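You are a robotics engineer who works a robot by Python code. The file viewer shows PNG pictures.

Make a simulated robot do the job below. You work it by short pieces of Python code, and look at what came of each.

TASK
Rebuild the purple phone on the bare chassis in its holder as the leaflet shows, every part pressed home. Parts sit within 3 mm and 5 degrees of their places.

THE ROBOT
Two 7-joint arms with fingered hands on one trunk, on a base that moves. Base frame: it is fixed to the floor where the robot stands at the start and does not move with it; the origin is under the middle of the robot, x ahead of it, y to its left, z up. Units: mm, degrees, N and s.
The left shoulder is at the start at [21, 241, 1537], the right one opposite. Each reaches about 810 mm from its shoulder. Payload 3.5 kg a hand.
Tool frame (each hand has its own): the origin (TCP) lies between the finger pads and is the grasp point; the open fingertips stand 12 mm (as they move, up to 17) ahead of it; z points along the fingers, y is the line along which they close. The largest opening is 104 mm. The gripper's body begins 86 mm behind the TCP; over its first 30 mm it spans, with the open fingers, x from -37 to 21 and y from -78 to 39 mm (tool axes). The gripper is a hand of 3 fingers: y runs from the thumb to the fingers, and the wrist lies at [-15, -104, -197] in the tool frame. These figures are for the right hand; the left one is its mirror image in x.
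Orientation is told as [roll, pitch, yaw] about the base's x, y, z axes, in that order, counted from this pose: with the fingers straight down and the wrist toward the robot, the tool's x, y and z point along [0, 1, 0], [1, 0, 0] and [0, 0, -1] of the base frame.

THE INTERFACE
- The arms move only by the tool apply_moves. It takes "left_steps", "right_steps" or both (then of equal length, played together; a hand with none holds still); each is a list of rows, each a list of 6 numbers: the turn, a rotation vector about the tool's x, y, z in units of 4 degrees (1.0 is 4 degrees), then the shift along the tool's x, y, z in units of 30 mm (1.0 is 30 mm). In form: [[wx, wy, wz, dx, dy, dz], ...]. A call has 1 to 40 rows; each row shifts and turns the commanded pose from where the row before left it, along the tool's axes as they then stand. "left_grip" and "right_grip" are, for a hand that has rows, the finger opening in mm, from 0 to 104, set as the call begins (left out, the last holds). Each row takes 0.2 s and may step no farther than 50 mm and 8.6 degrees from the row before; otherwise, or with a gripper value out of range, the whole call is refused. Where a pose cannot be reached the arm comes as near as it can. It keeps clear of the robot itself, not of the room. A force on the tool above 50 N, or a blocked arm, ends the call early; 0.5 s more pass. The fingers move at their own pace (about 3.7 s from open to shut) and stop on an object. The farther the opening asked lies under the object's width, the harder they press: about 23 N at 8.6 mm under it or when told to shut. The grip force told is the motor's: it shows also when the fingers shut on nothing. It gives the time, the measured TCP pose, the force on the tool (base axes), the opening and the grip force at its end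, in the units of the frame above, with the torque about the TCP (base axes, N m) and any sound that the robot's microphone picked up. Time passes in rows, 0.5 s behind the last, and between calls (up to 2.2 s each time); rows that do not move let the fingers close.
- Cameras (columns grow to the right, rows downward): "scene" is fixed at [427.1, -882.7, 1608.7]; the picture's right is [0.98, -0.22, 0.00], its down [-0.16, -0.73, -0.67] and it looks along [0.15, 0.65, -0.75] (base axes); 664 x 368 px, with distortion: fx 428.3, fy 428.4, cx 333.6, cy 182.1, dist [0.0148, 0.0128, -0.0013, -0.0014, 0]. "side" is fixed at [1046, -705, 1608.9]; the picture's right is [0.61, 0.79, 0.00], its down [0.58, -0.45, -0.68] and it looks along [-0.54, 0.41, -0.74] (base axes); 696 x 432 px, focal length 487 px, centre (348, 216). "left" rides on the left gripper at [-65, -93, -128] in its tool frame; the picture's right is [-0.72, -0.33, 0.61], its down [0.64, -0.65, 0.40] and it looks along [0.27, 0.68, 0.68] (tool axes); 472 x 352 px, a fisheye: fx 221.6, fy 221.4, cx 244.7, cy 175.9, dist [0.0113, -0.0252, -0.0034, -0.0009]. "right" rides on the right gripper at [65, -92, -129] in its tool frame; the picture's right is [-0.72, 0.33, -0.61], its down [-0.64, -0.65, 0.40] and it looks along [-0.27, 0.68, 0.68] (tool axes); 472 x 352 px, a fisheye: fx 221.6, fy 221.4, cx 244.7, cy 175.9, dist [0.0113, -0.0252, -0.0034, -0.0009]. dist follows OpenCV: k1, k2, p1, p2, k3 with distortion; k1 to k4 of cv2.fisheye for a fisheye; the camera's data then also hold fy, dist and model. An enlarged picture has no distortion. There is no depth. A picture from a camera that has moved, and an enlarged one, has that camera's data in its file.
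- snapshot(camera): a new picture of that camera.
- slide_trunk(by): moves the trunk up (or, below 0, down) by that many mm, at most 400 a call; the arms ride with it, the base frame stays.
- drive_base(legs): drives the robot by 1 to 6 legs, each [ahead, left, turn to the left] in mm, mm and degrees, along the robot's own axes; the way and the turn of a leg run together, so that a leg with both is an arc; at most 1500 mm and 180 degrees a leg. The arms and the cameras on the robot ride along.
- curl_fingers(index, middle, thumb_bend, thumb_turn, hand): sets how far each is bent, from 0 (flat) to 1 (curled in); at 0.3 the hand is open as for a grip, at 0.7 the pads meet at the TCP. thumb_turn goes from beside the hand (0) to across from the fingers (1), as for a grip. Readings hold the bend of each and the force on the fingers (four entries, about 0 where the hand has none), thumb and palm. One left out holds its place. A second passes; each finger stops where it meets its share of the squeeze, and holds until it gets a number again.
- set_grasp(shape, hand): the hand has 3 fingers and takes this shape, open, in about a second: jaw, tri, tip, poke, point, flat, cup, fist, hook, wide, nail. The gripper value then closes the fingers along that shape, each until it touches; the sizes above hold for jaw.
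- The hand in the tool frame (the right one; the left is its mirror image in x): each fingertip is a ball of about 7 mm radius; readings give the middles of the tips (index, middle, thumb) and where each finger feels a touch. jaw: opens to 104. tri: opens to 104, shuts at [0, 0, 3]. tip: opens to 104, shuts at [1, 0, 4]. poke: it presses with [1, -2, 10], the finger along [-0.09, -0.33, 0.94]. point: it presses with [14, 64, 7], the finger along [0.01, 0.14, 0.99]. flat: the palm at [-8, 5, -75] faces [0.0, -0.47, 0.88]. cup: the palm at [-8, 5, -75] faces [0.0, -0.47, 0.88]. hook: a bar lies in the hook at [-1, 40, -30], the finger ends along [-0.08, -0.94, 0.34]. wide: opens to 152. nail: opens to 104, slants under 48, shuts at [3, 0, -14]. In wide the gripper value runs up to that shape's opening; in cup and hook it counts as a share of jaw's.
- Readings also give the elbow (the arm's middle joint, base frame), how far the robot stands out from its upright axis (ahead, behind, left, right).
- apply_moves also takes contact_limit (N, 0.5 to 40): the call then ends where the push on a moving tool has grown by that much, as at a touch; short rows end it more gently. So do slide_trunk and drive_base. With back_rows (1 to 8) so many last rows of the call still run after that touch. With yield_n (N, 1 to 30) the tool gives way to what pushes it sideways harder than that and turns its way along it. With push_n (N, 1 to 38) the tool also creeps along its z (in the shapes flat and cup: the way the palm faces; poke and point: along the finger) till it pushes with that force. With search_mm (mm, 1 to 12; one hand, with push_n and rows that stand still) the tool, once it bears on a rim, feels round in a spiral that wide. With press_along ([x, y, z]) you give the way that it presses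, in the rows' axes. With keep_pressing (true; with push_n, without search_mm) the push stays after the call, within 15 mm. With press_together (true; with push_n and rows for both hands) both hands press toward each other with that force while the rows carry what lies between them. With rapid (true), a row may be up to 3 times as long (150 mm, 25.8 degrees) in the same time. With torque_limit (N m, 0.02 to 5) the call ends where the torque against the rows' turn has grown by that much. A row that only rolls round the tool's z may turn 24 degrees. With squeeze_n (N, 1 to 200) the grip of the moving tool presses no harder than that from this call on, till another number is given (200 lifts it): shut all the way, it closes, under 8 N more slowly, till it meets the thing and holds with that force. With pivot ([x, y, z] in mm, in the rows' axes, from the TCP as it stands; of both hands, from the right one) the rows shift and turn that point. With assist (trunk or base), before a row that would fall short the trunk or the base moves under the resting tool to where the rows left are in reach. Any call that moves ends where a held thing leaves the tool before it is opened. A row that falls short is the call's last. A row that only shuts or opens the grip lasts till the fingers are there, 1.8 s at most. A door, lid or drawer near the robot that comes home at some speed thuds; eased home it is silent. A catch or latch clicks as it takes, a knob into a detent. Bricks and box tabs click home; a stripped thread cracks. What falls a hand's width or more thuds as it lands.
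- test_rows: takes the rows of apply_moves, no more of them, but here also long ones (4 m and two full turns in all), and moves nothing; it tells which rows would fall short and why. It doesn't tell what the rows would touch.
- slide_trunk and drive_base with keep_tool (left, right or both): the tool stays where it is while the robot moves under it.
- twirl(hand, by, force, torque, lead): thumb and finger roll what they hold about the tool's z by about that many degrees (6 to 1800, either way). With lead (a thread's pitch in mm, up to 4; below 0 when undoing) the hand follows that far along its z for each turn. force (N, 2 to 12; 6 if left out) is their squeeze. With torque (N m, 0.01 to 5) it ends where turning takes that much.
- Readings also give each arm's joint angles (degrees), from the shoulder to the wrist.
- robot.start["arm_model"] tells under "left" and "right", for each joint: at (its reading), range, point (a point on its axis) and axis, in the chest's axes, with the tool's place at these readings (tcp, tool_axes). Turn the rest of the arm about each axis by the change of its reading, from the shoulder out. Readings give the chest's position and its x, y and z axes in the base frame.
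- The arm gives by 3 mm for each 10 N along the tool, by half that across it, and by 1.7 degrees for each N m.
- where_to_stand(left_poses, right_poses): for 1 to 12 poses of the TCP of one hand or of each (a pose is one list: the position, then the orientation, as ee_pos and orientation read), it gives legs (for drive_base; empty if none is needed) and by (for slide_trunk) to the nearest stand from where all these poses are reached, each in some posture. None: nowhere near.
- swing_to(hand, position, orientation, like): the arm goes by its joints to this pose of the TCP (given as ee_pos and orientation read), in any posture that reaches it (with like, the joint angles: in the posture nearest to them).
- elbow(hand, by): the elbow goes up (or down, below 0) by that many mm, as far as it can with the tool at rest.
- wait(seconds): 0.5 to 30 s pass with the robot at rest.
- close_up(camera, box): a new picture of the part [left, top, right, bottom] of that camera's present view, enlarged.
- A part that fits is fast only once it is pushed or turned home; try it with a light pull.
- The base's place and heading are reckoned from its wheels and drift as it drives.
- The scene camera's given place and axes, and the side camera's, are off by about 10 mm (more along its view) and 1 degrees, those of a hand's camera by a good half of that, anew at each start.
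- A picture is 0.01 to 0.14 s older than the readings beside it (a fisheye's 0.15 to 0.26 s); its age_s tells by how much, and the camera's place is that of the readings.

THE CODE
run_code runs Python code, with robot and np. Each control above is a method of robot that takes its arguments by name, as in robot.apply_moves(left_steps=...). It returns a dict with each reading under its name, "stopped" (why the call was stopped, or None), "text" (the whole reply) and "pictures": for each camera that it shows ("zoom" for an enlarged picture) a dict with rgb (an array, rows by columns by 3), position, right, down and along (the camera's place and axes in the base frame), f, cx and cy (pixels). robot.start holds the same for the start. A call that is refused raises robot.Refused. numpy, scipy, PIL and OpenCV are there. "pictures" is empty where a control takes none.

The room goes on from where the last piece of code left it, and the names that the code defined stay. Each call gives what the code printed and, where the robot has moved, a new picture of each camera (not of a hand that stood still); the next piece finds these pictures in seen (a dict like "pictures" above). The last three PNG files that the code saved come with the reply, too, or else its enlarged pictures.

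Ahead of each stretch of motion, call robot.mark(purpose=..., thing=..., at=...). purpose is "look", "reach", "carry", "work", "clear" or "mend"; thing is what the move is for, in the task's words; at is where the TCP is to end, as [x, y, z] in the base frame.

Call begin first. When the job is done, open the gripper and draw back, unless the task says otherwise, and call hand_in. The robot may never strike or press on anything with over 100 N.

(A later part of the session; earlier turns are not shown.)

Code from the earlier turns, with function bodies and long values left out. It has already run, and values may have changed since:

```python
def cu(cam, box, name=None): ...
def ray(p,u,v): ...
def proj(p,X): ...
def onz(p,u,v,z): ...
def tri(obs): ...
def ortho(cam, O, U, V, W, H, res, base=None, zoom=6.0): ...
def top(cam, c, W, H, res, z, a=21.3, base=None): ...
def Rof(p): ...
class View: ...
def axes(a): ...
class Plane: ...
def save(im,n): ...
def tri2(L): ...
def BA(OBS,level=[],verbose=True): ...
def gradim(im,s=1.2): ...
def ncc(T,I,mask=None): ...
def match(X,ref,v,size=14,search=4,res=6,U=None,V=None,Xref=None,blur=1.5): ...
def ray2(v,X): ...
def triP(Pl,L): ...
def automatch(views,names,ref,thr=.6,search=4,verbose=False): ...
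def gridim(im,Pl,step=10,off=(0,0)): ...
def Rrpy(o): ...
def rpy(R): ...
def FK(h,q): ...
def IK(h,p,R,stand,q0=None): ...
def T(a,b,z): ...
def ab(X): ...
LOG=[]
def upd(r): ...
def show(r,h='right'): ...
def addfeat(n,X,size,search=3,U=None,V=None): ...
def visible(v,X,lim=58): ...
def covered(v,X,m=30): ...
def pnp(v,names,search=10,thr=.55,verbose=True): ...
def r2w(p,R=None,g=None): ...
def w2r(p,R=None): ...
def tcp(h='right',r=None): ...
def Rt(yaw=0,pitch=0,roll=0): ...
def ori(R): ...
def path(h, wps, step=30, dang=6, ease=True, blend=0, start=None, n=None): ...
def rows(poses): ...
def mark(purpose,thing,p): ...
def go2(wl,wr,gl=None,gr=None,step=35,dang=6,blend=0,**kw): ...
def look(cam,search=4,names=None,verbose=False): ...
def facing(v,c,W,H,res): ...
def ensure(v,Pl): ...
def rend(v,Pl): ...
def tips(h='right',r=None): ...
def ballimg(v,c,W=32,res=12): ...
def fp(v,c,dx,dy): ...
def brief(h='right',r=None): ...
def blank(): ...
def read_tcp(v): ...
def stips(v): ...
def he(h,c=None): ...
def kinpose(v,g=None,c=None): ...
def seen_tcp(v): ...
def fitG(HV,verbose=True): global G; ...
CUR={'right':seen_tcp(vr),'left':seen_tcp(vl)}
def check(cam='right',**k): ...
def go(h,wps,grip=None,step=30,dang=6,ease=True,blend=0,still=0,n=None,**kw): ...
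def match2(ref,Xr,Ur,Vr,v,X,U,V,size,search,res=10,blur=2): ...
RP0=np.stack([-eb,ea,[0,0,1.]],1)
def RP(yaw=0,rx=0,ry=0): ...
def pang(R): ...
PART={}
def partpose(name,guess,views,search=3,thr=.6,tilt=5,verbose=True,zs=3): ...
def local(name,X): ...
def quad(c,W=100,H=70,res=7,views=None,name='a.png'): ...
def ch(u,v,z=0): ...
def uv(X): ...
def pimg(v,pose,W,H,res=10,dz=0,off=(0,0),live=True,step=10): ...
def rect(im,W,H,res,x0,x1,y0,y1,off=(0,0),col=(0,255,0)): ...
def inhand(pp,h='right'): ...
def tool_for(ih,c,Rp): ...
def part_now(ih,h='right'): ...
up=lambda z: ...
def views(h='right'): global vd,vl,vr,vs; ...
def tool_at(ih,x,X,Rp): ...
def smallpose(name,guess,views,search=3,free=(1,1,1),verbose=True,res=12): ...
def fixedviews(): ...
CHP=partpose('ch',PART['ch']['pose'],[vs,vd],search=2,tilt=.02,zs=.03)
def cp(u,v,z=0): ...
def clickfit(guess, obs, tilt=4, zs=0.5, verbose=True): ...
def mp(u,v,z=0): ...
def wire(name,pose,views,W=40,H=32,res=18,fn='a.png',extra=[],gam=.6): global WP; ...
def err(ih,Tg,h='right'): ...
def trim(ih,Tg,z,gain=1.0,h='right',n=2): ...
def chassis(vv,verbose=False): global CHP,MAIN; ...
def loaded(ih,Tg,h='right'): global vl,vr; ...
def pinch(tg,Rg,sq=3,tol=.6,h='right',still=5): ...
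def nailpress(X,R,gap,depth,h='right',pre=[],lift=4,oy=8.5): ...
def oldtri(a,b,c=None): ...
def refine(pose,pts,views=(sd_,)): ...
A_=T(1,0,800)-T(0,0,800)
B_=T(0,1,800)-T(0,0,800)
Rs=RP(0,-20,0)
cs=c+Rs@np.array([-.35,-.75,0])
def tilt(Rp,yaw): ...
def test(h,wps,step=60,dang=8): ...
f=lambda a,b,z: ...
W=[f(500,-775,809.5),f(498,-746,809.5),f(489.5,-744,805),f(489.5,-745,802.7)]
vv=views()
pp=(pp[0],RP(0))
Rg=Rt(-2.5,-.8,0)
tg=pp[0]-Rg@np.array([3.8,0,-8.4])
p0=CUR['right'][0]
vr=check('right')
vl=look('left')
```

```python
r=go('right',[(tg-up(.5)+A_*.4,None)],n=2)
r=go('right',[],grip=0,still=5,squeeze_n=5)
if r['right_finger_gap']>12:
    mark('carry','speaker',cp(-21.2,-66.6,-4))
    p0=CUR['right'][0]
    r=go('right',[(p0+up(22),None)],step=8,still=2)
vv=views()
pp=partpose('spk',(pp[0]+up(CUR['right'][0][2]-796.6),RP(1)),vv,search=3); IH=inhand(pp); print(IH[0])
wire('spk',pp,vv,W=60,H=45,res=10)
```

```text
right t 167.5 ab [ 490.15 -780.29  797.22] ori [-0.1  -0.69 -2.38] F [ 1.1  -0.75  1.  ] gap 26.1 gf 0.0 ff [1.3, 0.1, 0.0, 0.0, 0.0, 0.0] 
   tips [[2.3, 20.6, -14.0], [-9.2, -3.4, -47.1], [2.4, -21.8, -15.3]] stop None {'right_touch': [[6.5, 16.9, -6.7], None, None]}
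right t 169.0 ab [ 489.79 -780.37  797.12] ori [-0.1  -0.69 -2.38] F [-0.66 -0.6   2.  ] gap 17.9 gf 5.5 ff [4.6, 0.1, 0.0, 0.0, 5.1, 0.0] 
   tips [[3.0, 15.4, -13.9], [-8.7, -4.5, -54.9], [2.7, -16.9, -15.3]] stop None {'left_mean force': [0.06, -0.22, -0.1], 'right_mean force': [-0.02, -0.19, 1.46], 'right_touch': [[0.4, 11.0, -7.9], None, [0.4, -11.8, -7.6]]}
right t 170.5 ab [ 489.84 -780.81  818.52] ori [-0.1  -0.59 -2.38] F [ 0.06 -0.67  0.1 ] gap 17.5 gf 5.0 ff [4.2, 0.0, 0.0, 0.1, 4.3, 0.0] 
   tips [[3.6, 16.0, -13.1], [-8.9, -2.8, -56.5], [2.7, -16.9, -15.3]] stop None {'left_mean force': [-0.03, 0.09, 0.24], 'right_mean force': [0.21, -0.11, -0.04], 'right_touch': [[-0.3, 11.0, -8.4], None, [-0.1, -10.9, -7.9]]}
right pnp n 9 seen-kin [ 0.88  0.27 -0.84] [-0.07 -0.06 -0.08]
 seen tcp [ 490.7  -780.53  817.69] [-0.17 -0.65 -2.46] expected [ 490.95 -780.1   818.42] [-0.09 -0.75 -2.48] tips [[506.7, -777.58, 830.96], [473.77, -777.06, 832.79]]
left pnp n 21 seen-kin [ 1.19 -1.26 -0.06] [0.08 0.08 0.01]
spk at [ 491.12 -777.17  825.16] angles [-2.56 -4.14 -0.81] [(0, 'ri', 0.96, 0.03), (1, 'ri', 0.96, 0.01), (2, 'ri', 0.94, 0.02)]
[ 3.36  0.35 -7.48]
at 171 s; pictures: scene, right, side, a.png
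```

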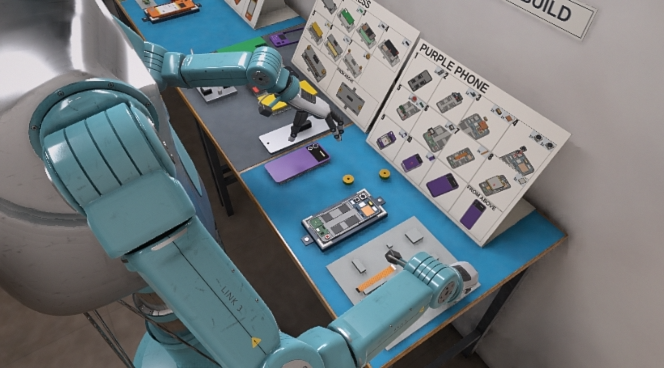

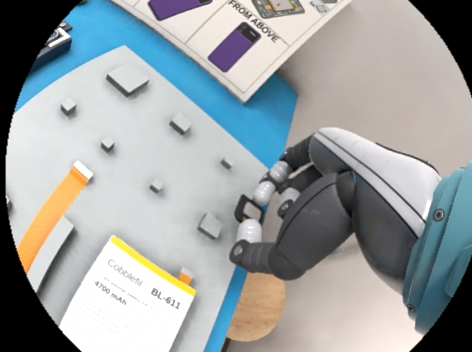

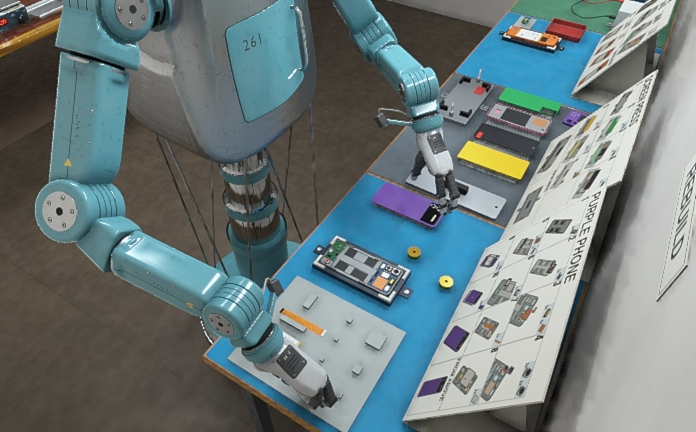

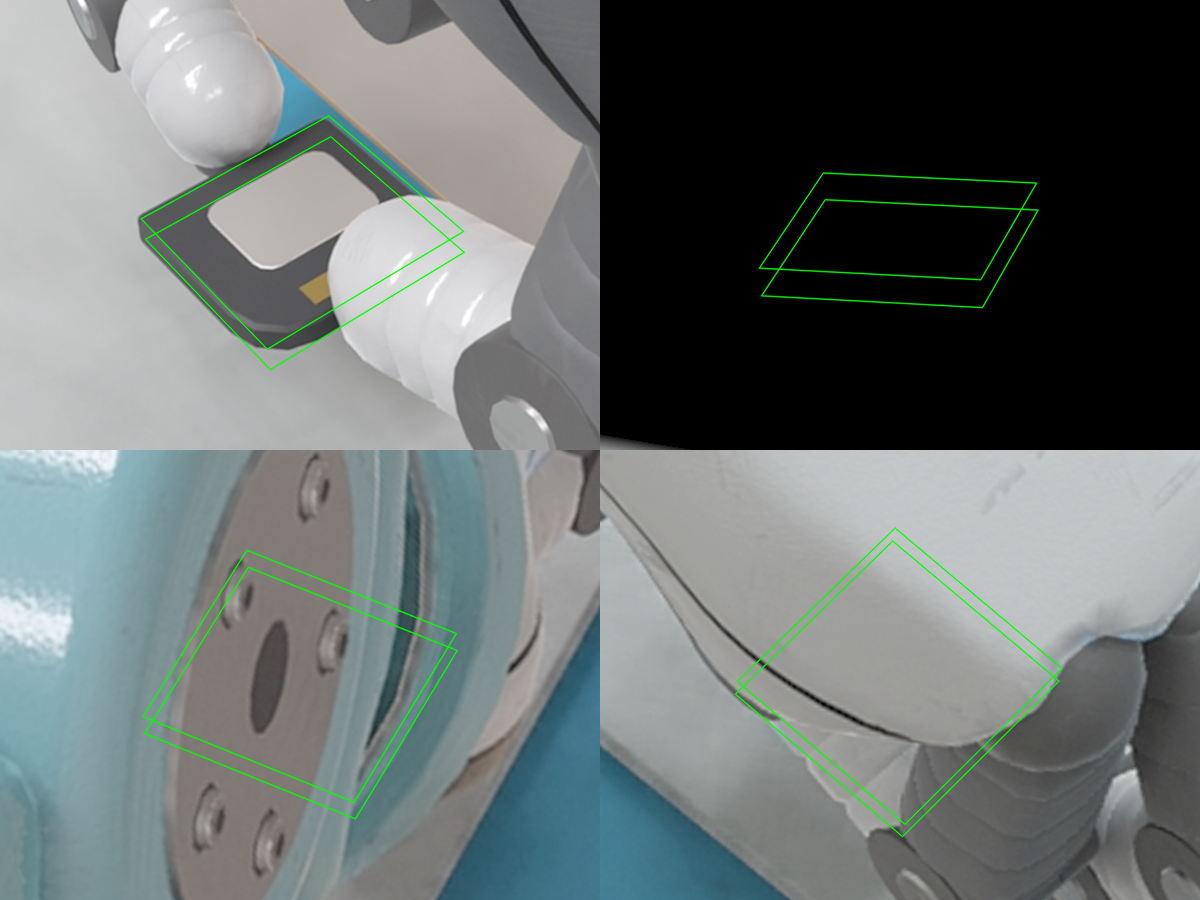

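```python
IH=inhand((pp[0]+up(.8)-A_*.5+B_*.4,RP(0)))
tgs=lambda:(cp(-21.25,-66.6,4.1),CHP[1]); Tg=tgs()
pt,Rt_=tool_for(IH,*Tg); p0=CUR['right'][0]
mark('carry','speaker',pt)
r=go('right',[(p0+up(16)+B_*18-A_*6,None),(pt+up(20)-B_*14+A_*6,Rt_),(pt+up(6.5),Rt_)],step=35,dang=3,blend=8,still=2)
vv=views(); pp=partpose('spk',part_now(IH),vv,search=3); IH=inhand(pp); print(IH[0]); chassis(vv); Tg=tgs(); err(IH,Tg)
wire('spk',pp,vv,W=50,H=38,res=13,extra=[Tg])
```

```text
right t 174.0 ab [ 361.68 -480.96  819.13] ori [-0.1  -0.69 -2.38] F [0.83 0.21 0.6 ] gap 17.5 gf 4.6 ff [4.2, 0.0, 0.0, 0.0, 4.3, 0.0] 
   tips [[3.6, 16.0, -13.1], [-8.9, -2.8, -56.5], [2.7, -16.9, -15.3]] stop None {'left_mean force': [0.12, 0.34, -0.51], 'right_mean force': [-0.17, -0.05, 0.05], 'right_touch': [[-0.6, 11.2, -7.5], None, [-1.0, -12.2, -7.3]]}
right pnp n 27 seen-kin [ 0.21 -0.35 -0.25] [-0.06  0.07 -0.12]
 seen tcp [ 361.82 -481.28  818.92] [-0.17 -0.63 -2.5 ] expected [ 363.7  -481.05  817.96] [-0.18 -0.64 -2.36] tips [[377.82, -478.34, 832.19], [344.89, -477.8, 834.03]]
left pnp n 22 seen-kin [ 1.47 -1.25  0.38] [ 0.06 -0.01  0.01]
spk at [ 361.13 -477.27  827.44] angles [-1.71 -3.47  0.73] [(0, 'ri', 0.96, 0.08), (0, 'le', 0.93, 0.6), (1, 'ri', 0.95, 0.08), (1, 'le', 0.62, 0.74), (1, 'sc', 0.6, 0.42), (2, 'ri', 0.96, 0.34), (2, 'le', 0.9, 0.1), (2, 'sc', 0.95, 0.2), (3, 'le', 0.82, 0.08), (3, 'sc', 0.97, 0.15), (3, 'si', 0.83, 0.34), (4, 'le', 0.82, 0.19), (5, 'sc', 0.86, 0.04), (5, 'si', 0.79, 0.34)]
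[ 3.96 -0.77 -8.53]
chassis [ 0.47 -0.1   0.08] [-0.02 -0.01  0.08]
  off (u,v,z) [-0.56 -2.74  7.7 ] ang [-1.71 -3.47  0.73]
at 174 s; pictures: scene, right, side, a.png
```

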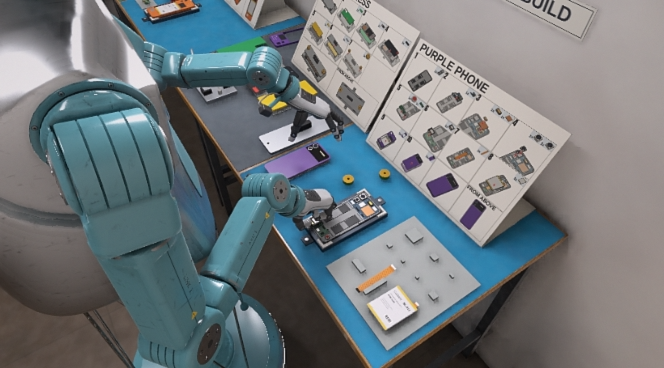

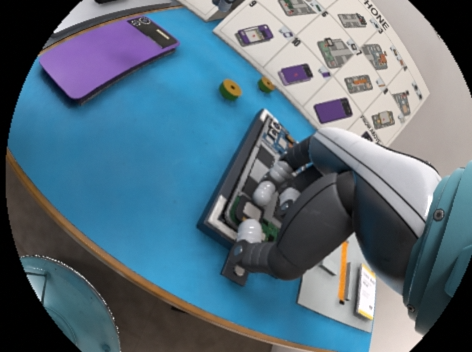

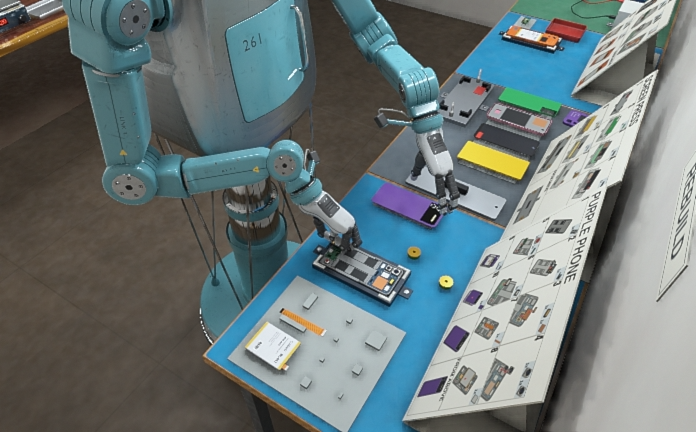

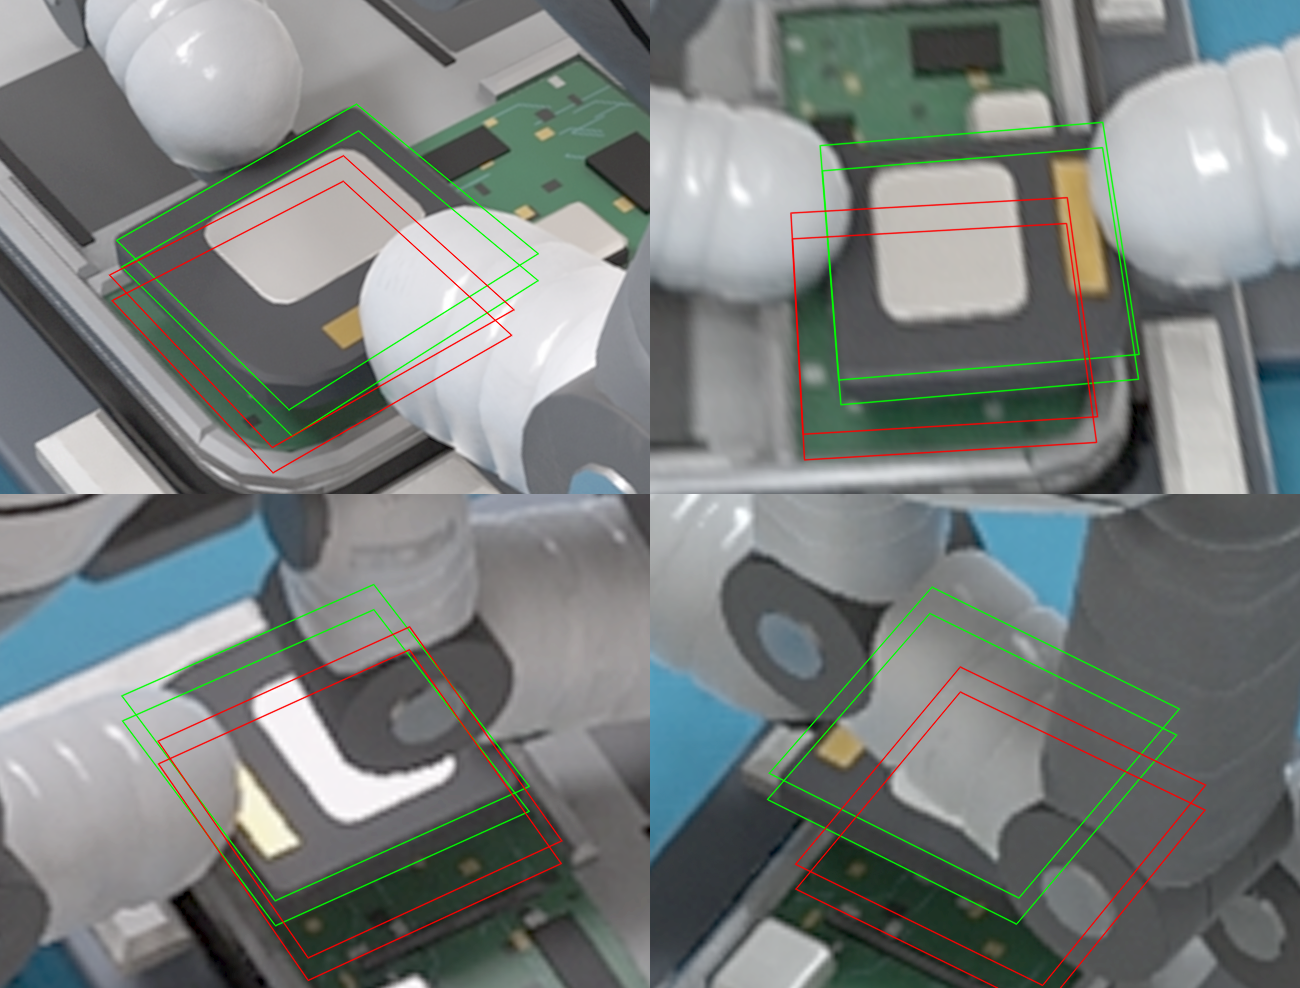

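```python
rf=PART['spk']['ref']; rf['right']=rf['left']=rf['scene']=rf['side']
PART['spk']['pts']=[((-5.3,6.4,.45),6),((7,6.4,.45),6),((-5.3,-2,.45),6),((7,-2,.45),6),((-5,-8.3,0),4),((7.7,-8.3,0),4)]
vv=views(); print([m[0] for m in vl.M]); pp=partpose('spk',pp,vv,search=2); IH=inhand(pp); print(IH[0]); chassis(vv,True); Tg=tgs(); err(IH,Tg)
wire('spk',pp,vv,W=40,H=30,res=16)
```

```text
right pnp n 27 seen-kin [ 0.21 -0.35 -0.25] [-0.06  0.07 -0.12]
 seen tcp [ 361.82 -481.29  818.92] [-0.17 -0.63 -2.5 ] expected [ 361.82 -481.28  818.92] [-0.17 -0.63 -2.5 ] tips [[377.82, -478.34, 832.19], [344.89, -477.8, 834.03]]
left pnp n 22 seen-kin [ 1.47 -1.25  0.38] [ 0.06 -0.01  0.01]
['hole1', 'lens1', 'lens2', 'flash', 'nut2', 'nut1', 'L-1_-1', 'L0_-1', 'L0_0', 'L1_-1', 'L1_0', 'L2_0', 'mTL', 'La', 'Lb', 'Lc', 'Ld', 'Le', 'Lf', 'Lg', 'Lh', 'Li']
spk at [ 361.25 -476.93  827.35] angles [-0.99 -3.41  1.22] [(0, 'ri', 0.98, 0.11), (0, 'le', 0.93, 0.2), (1, 'ri', 0.98, 0.08), (1, 'le', 0.72, 0.23), (2, 'ri', 0.97, 0.13), (2, 'le', 0.91, 0.24), (2, 'sc', 0.81, 0.2), (3, 'le', 0.93, 0.02), (3, 'sc', 0.88, 0.22), (3, 'si', 0.8, 0.4), (4, 'ri', 0.66, 0.41), (4, 'le', 0.92, 0.17), (5, 'sc', 0.95, 0.04), (5, 'si', 0.96, 0.05)]
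[ 4.3  -0.67 -8.44]
ch at [ 430.48 -498.98  815.62] angles [-0.02 -0.02  0.07] [(0, 'le', 0.87, 0.09), (0, 'si', 0.99, 0.02), (1, 'sc', 0.98, 0.07), (1, 'si', 0.99, 0.02), (5, 'ri', 0.77, 0.13), (5, 'le', 0.98, 0.05), (5, 'sc', 0.98, 0.11), (5, 'si', 0.98, 0.02), (6, 'sc', 0.98, 0.07), (6, 'si', 0.99, 0.01), (8, 'sc', 0.97, 0.06), (8, 'si', 0.97, 0.03)]
chassis [ 0.47 -0.13  0.08] [-0.02 -0.02  0.07]
  off (u,v,z) [-0.88 -2.6   7.61] ang [-0.99 -3.41  1.22]
at 174 s; pictures: a.png
```

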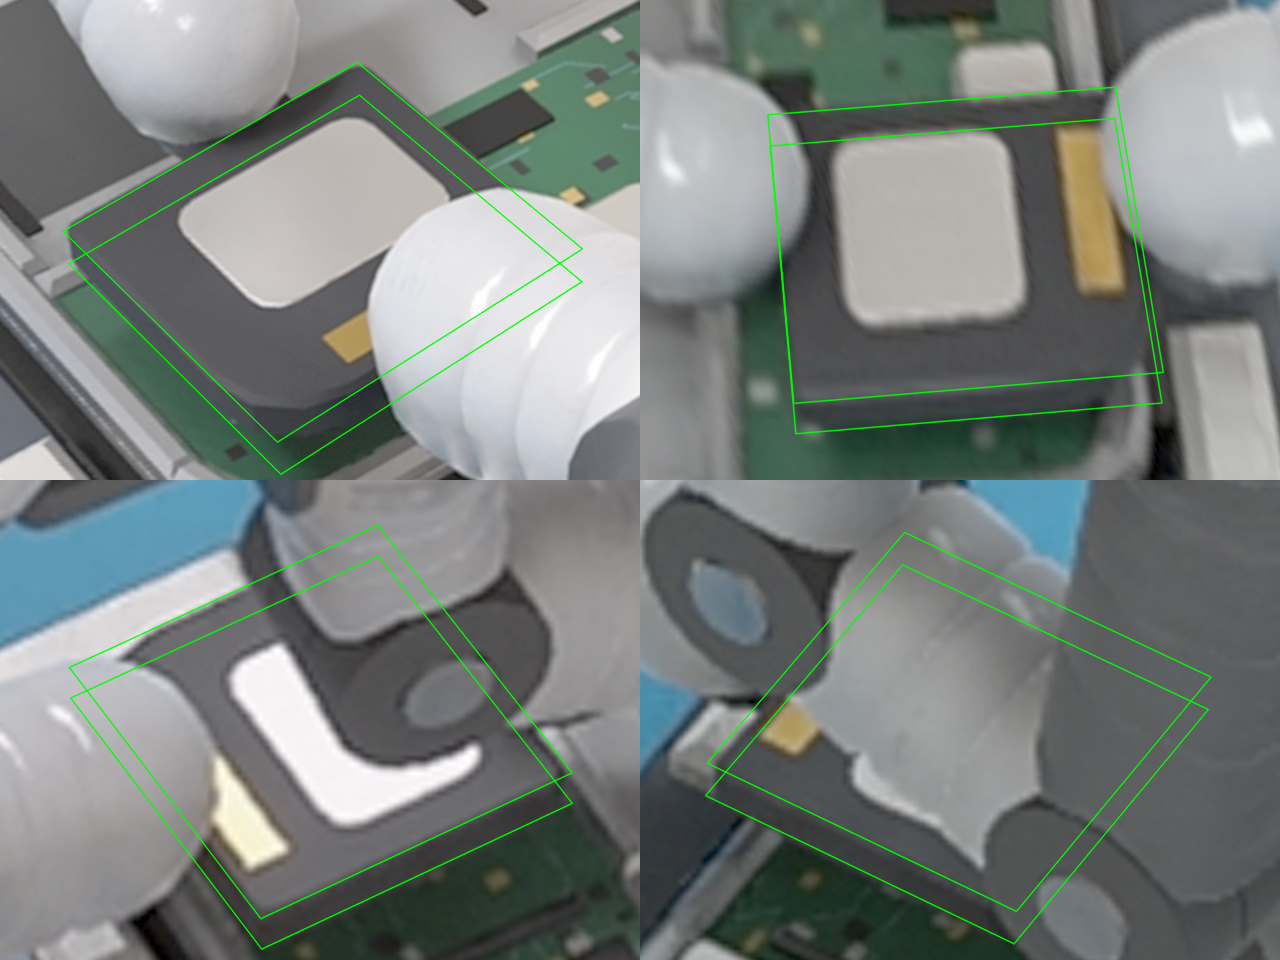

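```python
IH=inhand((pp[0],RP(1.0,-1.2,-3.3))); pt,Rt_=tool_for(IH,*Tg)
r=go('right',[(pt+up(3.0),Rt_)],n=3,still=2)
vv=views(); err(IH,Tg); pp=partpose('spk',part_now(IH),vv,search=2,verbose=False); print(RP0.T@(pp[0]-Tg[0]),pang(pp[1]))
wire('spk',pp,vv,W=40,H=30,res=16,extra=[Tg])
```

```text
right t 175.1 ab [ 364.7  -480.6   814.72] ori [ 3.3  -1.59 -3.28] F [ 0.67  0.06 -0.5 ] gap 17.5 gf 5.2 ff [4.2, 0.1, 0.0, 0.0, 4.2, 0.0] 
   tips [[3.6, 16.0, -13.1], [-8.9, -2.8, -56.5], [2.7, -16.9, -15.3]] stop None {'left_mean force': [-0.53, 0.09, 0.0], 'right_mean force': [0.1, -0.22, -0.28], 'right_touch': [[-0.1, 10.8, -8.3], None, [0.1, -12.2, -8.1]]}
right pnp n 26 seen-kin [ 0.9  -0.98  0.22] [-0.34 -0.07  0.  ]
 seen tcp [ 365.62 -481.69  815.06] [ 2.96 -1.68 -3.26] expected [ 364.53 -481.69  814.09] [ 3.18 -1.61 -3.46] tips [[381.37, -479.66, 828.8], [348.42, -478.8, 829.98]]
left pnp n 22 seen-kin [ 1.18 -1.22 -0.02] [0.08 0.09 0.  ]
  off (u,v,z) [-0.03  1.07  3.96] ang [ 0.04 -0.24  0.26]
[-0.1   1.05  4.13] [-0.86 -0.64 -0.02]
at 175 s; pictures: scene, right, side, a.png
```

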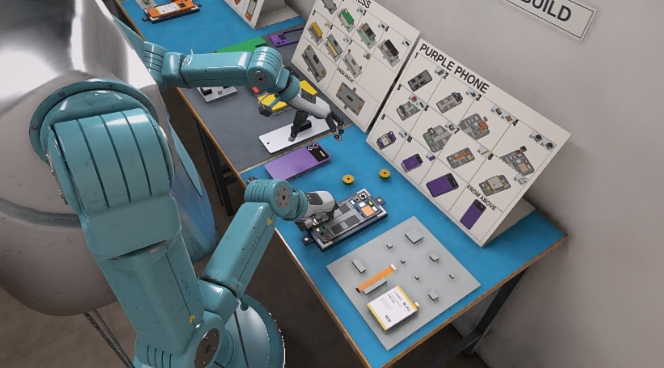

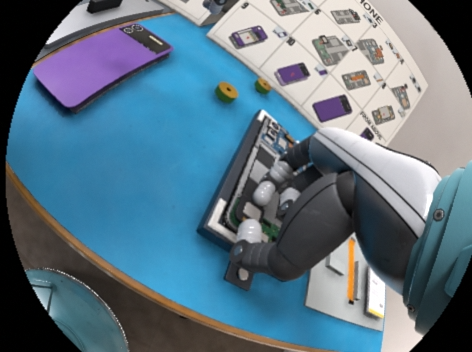

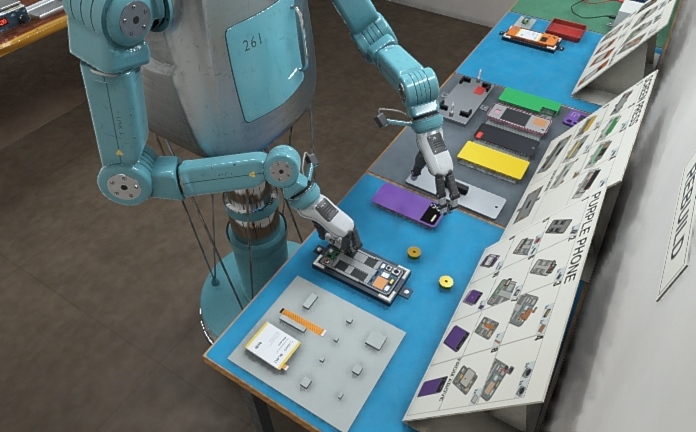

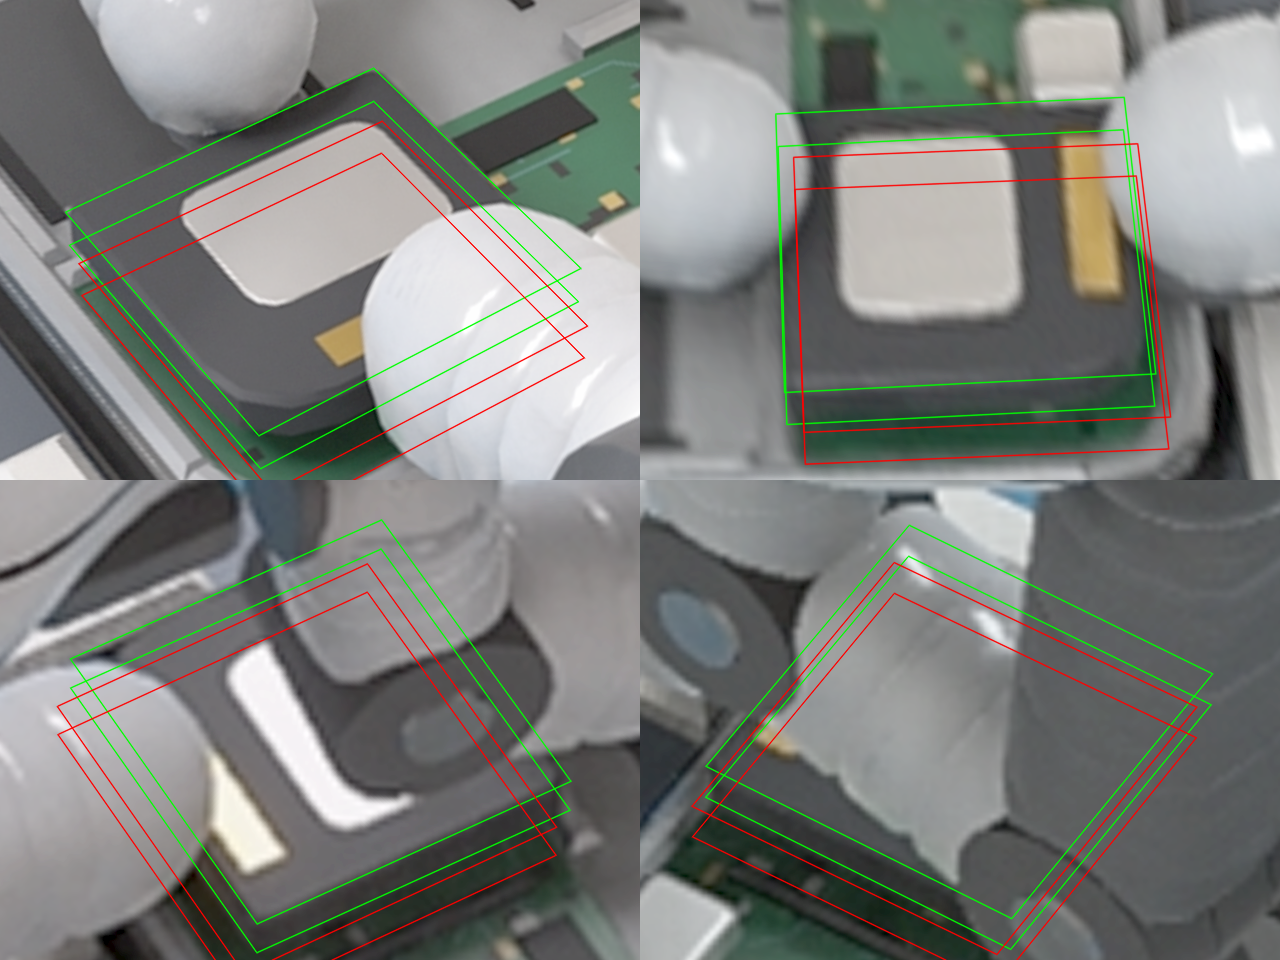

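```python
v=trim(IH,Tg,1.3,gain=.9)
vl=look('left'); pp=partpose('spk',part_now(IH),[v,vl,View('scene'),View('side')],search=2,verbose=False); print(RP0.T@(pp[0]-Tg[0]),pang(pp[1])); blank()
```

```text
right t 176.0 ab [ 364.71 -480.29  813.32] ori [ 3.2  -1.59 -3.28] F [-0.07 -0.72  0.8 ] gap 17.5 gf 4.8 ff [4.5, 0.0, 0.0, 0.1, 4.6, 0.0] 
   tips [[3.6, 16.0, -13.1], [-8.9, -2.8, -56.5], [2.7, -16.9, -15.3]] stop None {'left_mean force': [-0.19, -0.48, 0.12], 'right_mean force': [0.08, -0.02, 0.66], 'right_touch': [[0.3, 11.0, -7.7], None, [-0.1, -10.7, -7.4]]}
right pnp n 26 seen-kin [-0.52 -2.01 -0.91] [ 0.05 -0.12 -0.11]
 seen tcp [ 364.18 -482.24  812.35] [ 3.26 -1.71 -3.39] expected [ 364.66 -481.71  812.4 ] [ 2.96 -1.68 -3.26] tips [[379.92, -480.32, 826.11], [346.97, -479.39, 827.27]]
  off (u,v,z) [ 0.57 -0.37  1.27] ang [0.09 0.06 0.14]
left pnp n 21 seen-kin [ 1.2  -1.23 -0.08] [0.08 0.08 0.  ]
[ 0.54 -0.23  1.24] [-0.38 -0.59  0.26]
at 176 s; pictures: scene, side, a.png
```

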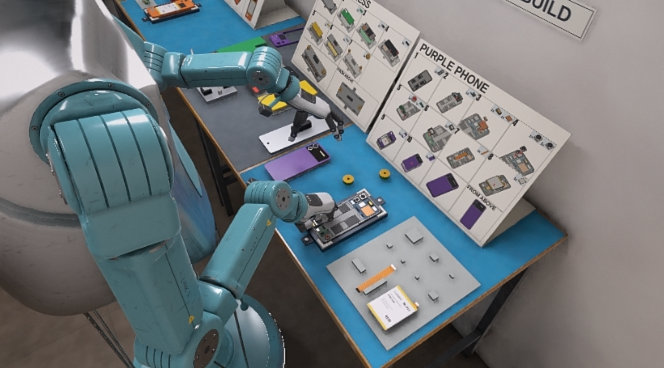

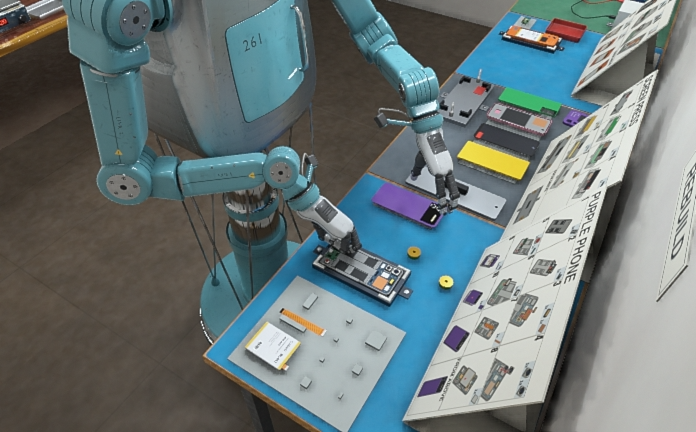

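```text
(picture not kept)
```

```python
r=go('right',[(CUR['right'][0]+B_*.55+A_*.2-up(.1),None)],n=1)
r=go('right',[],grip=23,still=2)
vr=look('right'); vl=look('left'); vs=View('scene'); vd=View('side'); vv=[vr,vl,vs,vd]; chassis(vv); Tg=tgs()
pp=partpose('spk',(Tg[0]+up(1.3),Tg[1]),vv,search=2,verbose=False); print(RP0.T@(pp[0]-Tg[0]),pang(pp[1]))
quad(Tg[0],50,36,12,views=[vr,vl])
```

```text
right t 176.7 ab [ 363.83 -480.06  812.33] ori [ 3.2  -1.69 -3.28] F [0.81 0.43 0.  ] gap 17.5 gf 4.8 ff [4.5, 0.0, 0.1, 0.1, 4.4, 0.0] 
   tips [[3.6, 16.0, -13.1], [-8.9, -2.8, -56.5], [2.7, -16.9, -15.3]] stop None {'right_touch': [[0.4, 11.1, -8.7], None, [-0.3, -10.5, -8.6]]}
right t 178.0 ab [ 366.   -480.56  811.52] ori [ 3.2  -1.69 -3.28] F [-0.5   0.09 -0.7 ] gap 22.9 gf 0.0 ff [0.0, 0.0, 0.0, 0.0, 0.0, 0.1] 
   tips [[1.7, 18.8, -13.3], [-9.3, -4.3, -47.9], [3.4, -19.5, -15.1]] stop None {'left_mean force': [-0.05, 0.01, 0.02], 'right_mean force': [-0.25, -0.11, -0.08]}
right pnp n 26 seen-kin [-1.74 -1.01  0.78] [ 0.06 -0.04 -0.1 ]
left pnp n 21 seen-kin [ 1.18 -1.26 -0.06] [0.08 0.08 0.  ]
chassis [ 0.3  -0.22  0.08] [-0.02 -0.02 -0.03]
[ 0.13 -0.11  1.31] [-2.37 -0.32 -0.37]
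at 178 s; pictures: scene, right, side, a.png
```

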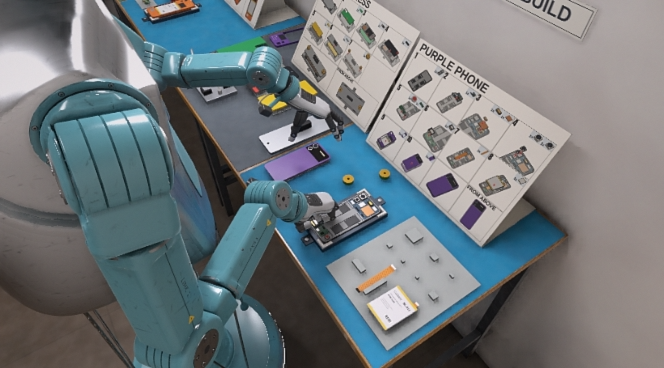

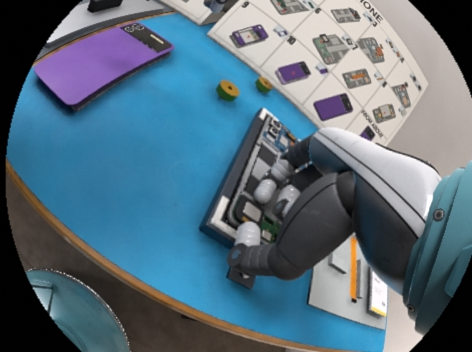

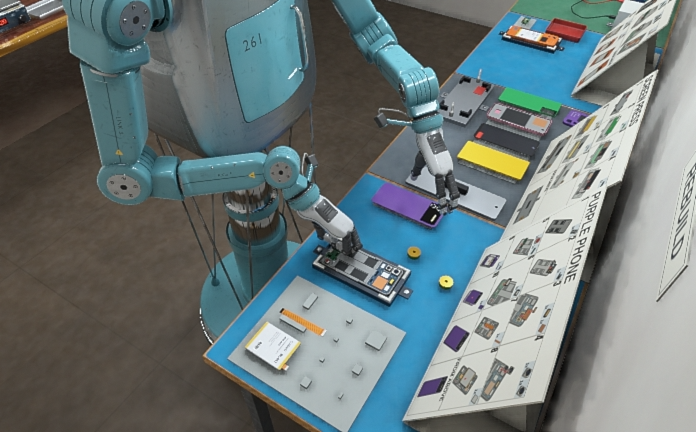

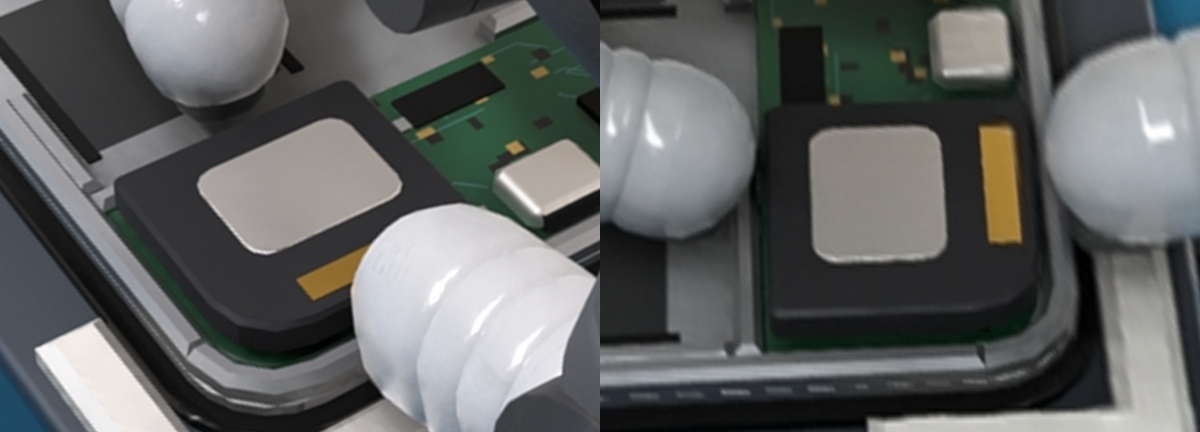

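```python
CUR['right']=seen_tcp(vr); p0=CUR['right'][0]
X=pp[0]+up(.4)-A_*1.5
r=nailpress(X,Rt(-3,4,0),23,5,pre=[(p0+up(6),None)])
for q in LOG[-2:]: print(q.get('heard'))
vr=look('right'); vl=look('left'); vs=View('scene'); vd=View('side'); vv=[vr,vl,vs,vd]; chassis(vv); Tg=tgs()
pp=partpose('spk',(Tg[0]+up(.3),Tg[1]),vv,search=2,verbose=False); print(RP0.T@(pp[0]-Tg[0]),pang(pp[1]))
quad(Tg[0],50,36,12,views=[vr,vl])
```

```text
right t 179.5 ab [ 343.12 -480.58  819.13] ori [ 0.2   3.91 -2.98] F [ 0.65  0.28 -0.1 ] gap 22.9 gf 0.1 ff [0.0, 0.0, 0.0, 0.0, 0.0, 0.0] 
   tips [[1.7, 18.8, -13.3], [-9.0, -4.0, -46.9], [3.4, -19.5, -15.1]] stop None {}
right t 180.9 ab [ 342.69 -479.45  813.93] ori [ 0.1   3.61 -2.98] F [-0.35 -2.01  4.5 ] gap 23.6 gf 0.0 ff [4.9, 0.0, 0.0, 0.0, 0.1, 0.0] 
   tips [[2.0, 18.3, -13.7], [-9.0, -4.0, -46.9], [3.4, -19.5, -15.1]] stop None {'right_touch': [[5.5, 22.2, -7.6], None, None], 'heard': 'snap'}
None
snap
right pnp n 24 seen-kin [-0.01 -1.53  0.69] [ 0.04 -0.13 -0.17]
left pnp n 21 seen-kin [ 0.99 -1.35  0.08] [0.08 0.07 0.  ]
chassis [ 0.25 -0.25  0.08] [-0.02 -0.02 -0.05]
[-0.22  0.13  0.13] [-2.12  0.59  0.3 ]
at 181 s; pictures: scene, right, side, a.png
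```

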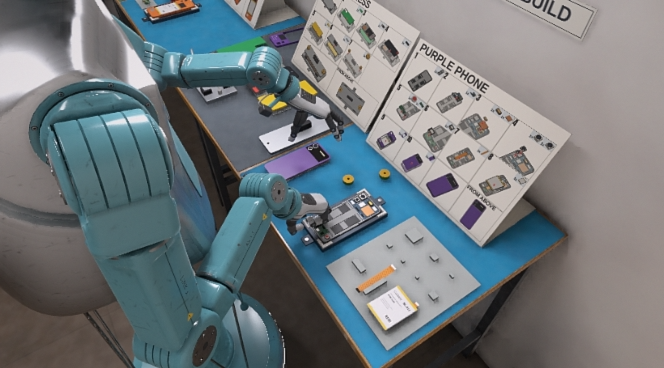

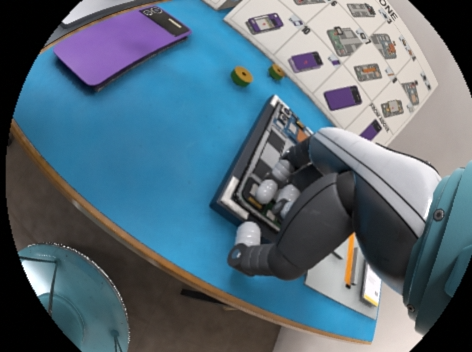

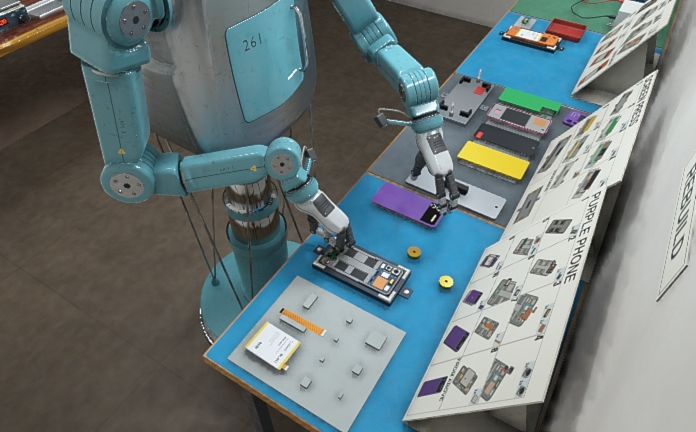

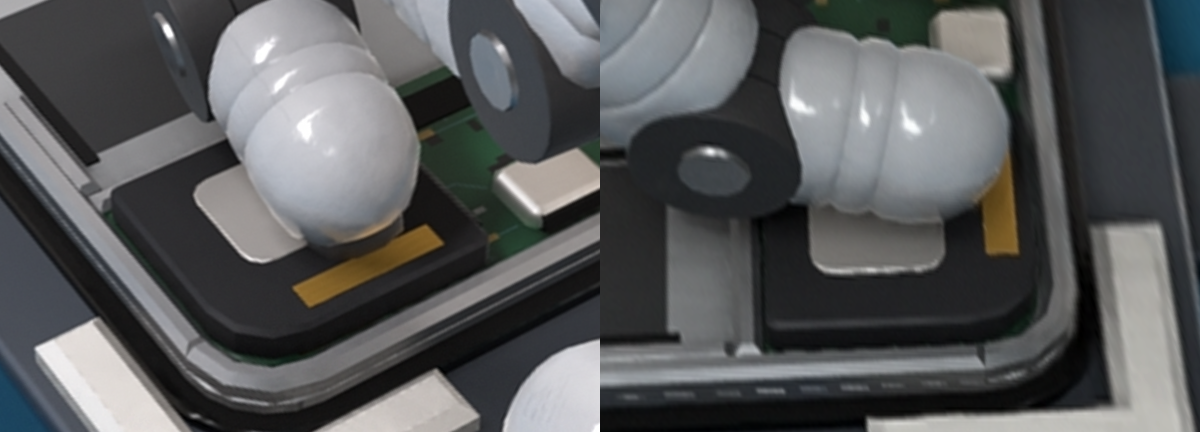

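```python
FP=(T(397.3,-662.65,802.65),RP(1.2))
for v in (vs,vd): v.add(np.array([FP[0]+FP[1]@np.array([0,y,0]) for y in (-45,0,45)]))
ims=[]
for y,dz in ((45,3.6),(-45,3.0)):
    ims.append(np.hstack([pimg(v,FP,24,20,res=16,dz=d_,off=(0,y),step=2) for d_ in (dz,0) for v in (vs,vd)]))
save(np.vstack(ims),'a.png')
ims=[]
for y,dz in ((37,2.4),(-59,2.0)):
    ims.append(np.hstack([pimg(v,(cp(0,0,0),CHP[1]),30,24,res=13,dz=dz,off=(0,y),step=2) for v in (vr,vl,vs,vd)]))
save(np.vstack(ims),'b.png')
```

```text
at 181 s; pictures: a.png, b.png
```

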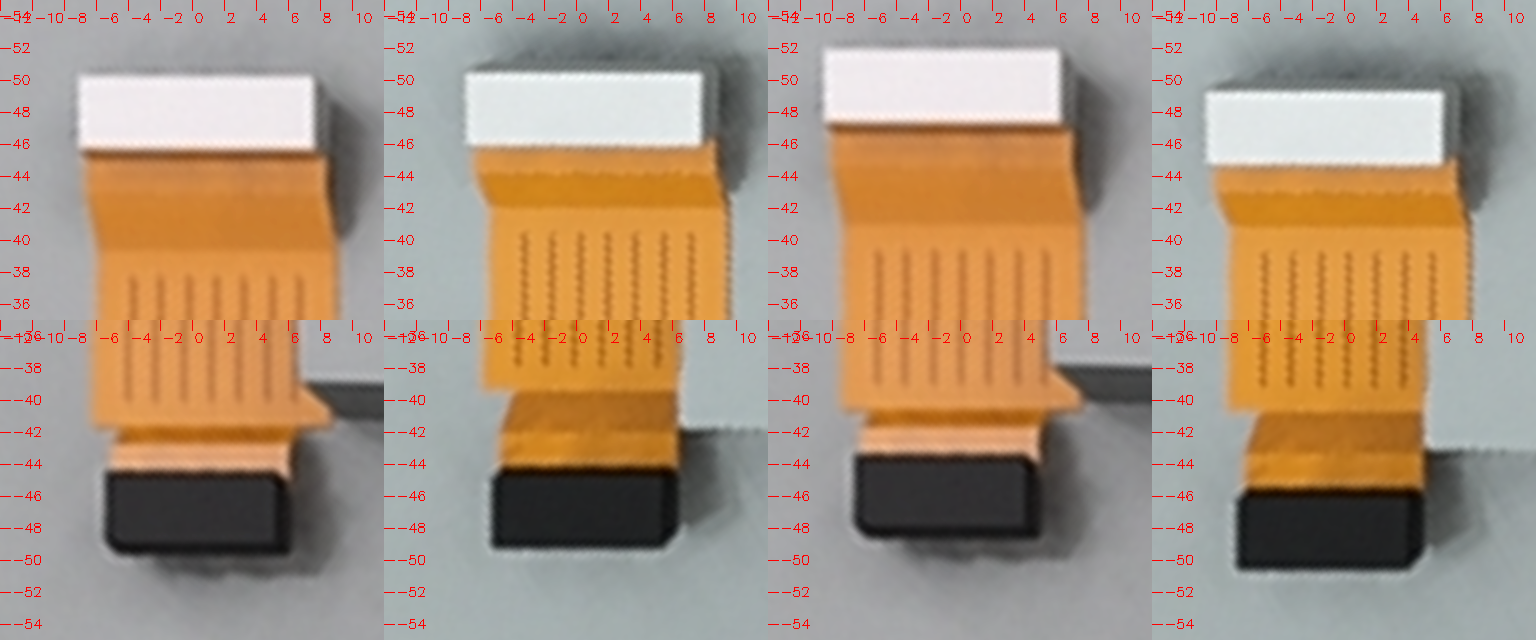

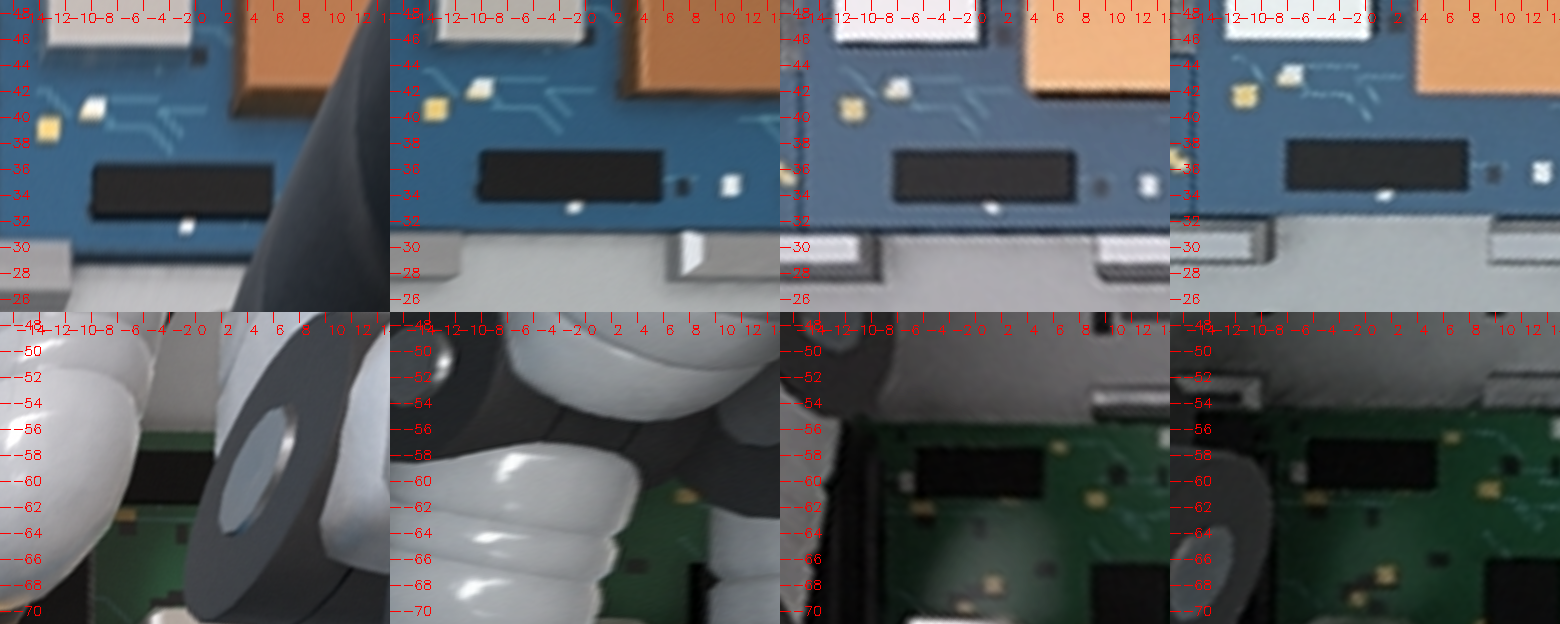

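```python
FP=(FP[0]+FP[1]@np.array([-.35,0,0]),FP[1])
PART['flex']=dict(pose=FP,dim=(15,81.4,.5),pts=[((-5.5,39,0),5),((5.5,39,0),5),((-5.5,-38.5,0),5),((0,-38,0),5),((-6,48.1,3.35),7),((5,48.1,3.35),7),((-3.5,-46.7,2.7),7),((3,-46.7,2.7),7)],ref={'scene':vs,'side':vd,'right':vs,'left':vs})
THING='flex cable'
Xc=FP[0]+FP[1]@np.array([0,48.1,3.35]); print(ab(Xc))
Rg=Rt(87.5,-.8,0); tg=Xc-Rg@np.array([2.4,-.8,-8.9]); print(ab(tg))
p0=CUR['right'][0]
W=[(p0+up(20),None),(tg+up(34)-A_*6+B_*10,Rg),(tg+up(7),Rg)]
test('right',W)
```

```text
[ 445.38 -661.29  806.  ]
[ 447.82 -660.47  797.11]
every row is in reach
right fingertips at the last pose, as now bent (base frame): [[652.0, -448.0, 819.0], [670.0, -466.0, 851.0], [663.0, -484.0, 819.0]]
at 181 s; pictures: scene, side
```

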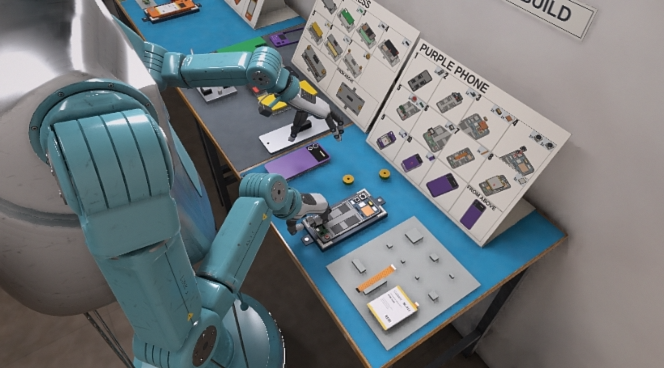

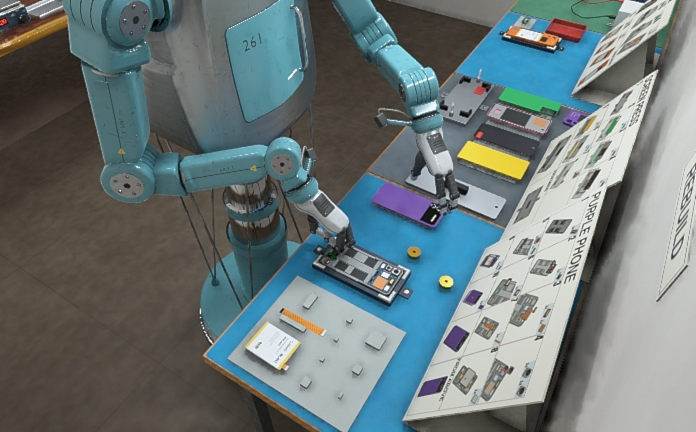

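```python
mark('reach','flex cable',tg)
r=go('right',W,grip=19,step=35,dang=7,blend=10,still=2)
vv=views(); print('to go',ab(tg-CUR['right'][0]))
pp=partpose('flex',FP,vv,search=2)
quad(Xc,70,50,9)
```

```text
right t 185.8 ab [ 448.88 -659.12  804.22] ori [ 0.31 -0.8  87.42] F [-0.42 -0.8  -0.5 ] gap 19.8 gf 0.0 ff [0.1, 0.1, 0.1, 0.0, 0.0, 0.0] 
   tips [[2.8, 17.1, -13.9], [-9.0, -3.0, -46.7], [1.6, -16.9, -15.1]] stop None {'left_mean force': [-0.23, -0.07, -0.22], 'right_mean force': [0.32, -0.16, -0.11]}
right pnp n 15 seen-kin [ 0.35 -0.78 -0.58] [ 0.23  0.02 -0.04]
 seen tcp [ 449.21 -659.85  803.56] [ 0.34 -1.03 87.38] expected [ 447.82 -660.47  804.11] [ 0.  -0.8 87.5] tips [[447.26, -642.9, 817.78], [446.92, -676.93, 818.36]]
left pnp n 21 seen-kin [ 1.19 -1.29 -0.04] [0.08 0.07 0.  ]
to go [-1.39 -0.62 -6.45]
flex at [ 396.85 -661.39  801.3 ] angles [ 1.8   3.06 -0.08] [(0, 'ri', 0.87, 0.14), (1, 'ri', 0.7, 0.23), (2, 'ri', 0.92, 0.14), (3, 'ri', 0.92, 0.11), (4, 'ri', 0.6, 0.11), (4, 'sc', 0.74, 0.43), (6, 'ri', 0.89, 0.23), (7, 'ri', 0.83, 0.13)]
at 186 s; pictures: scene, right, side, a.png
```

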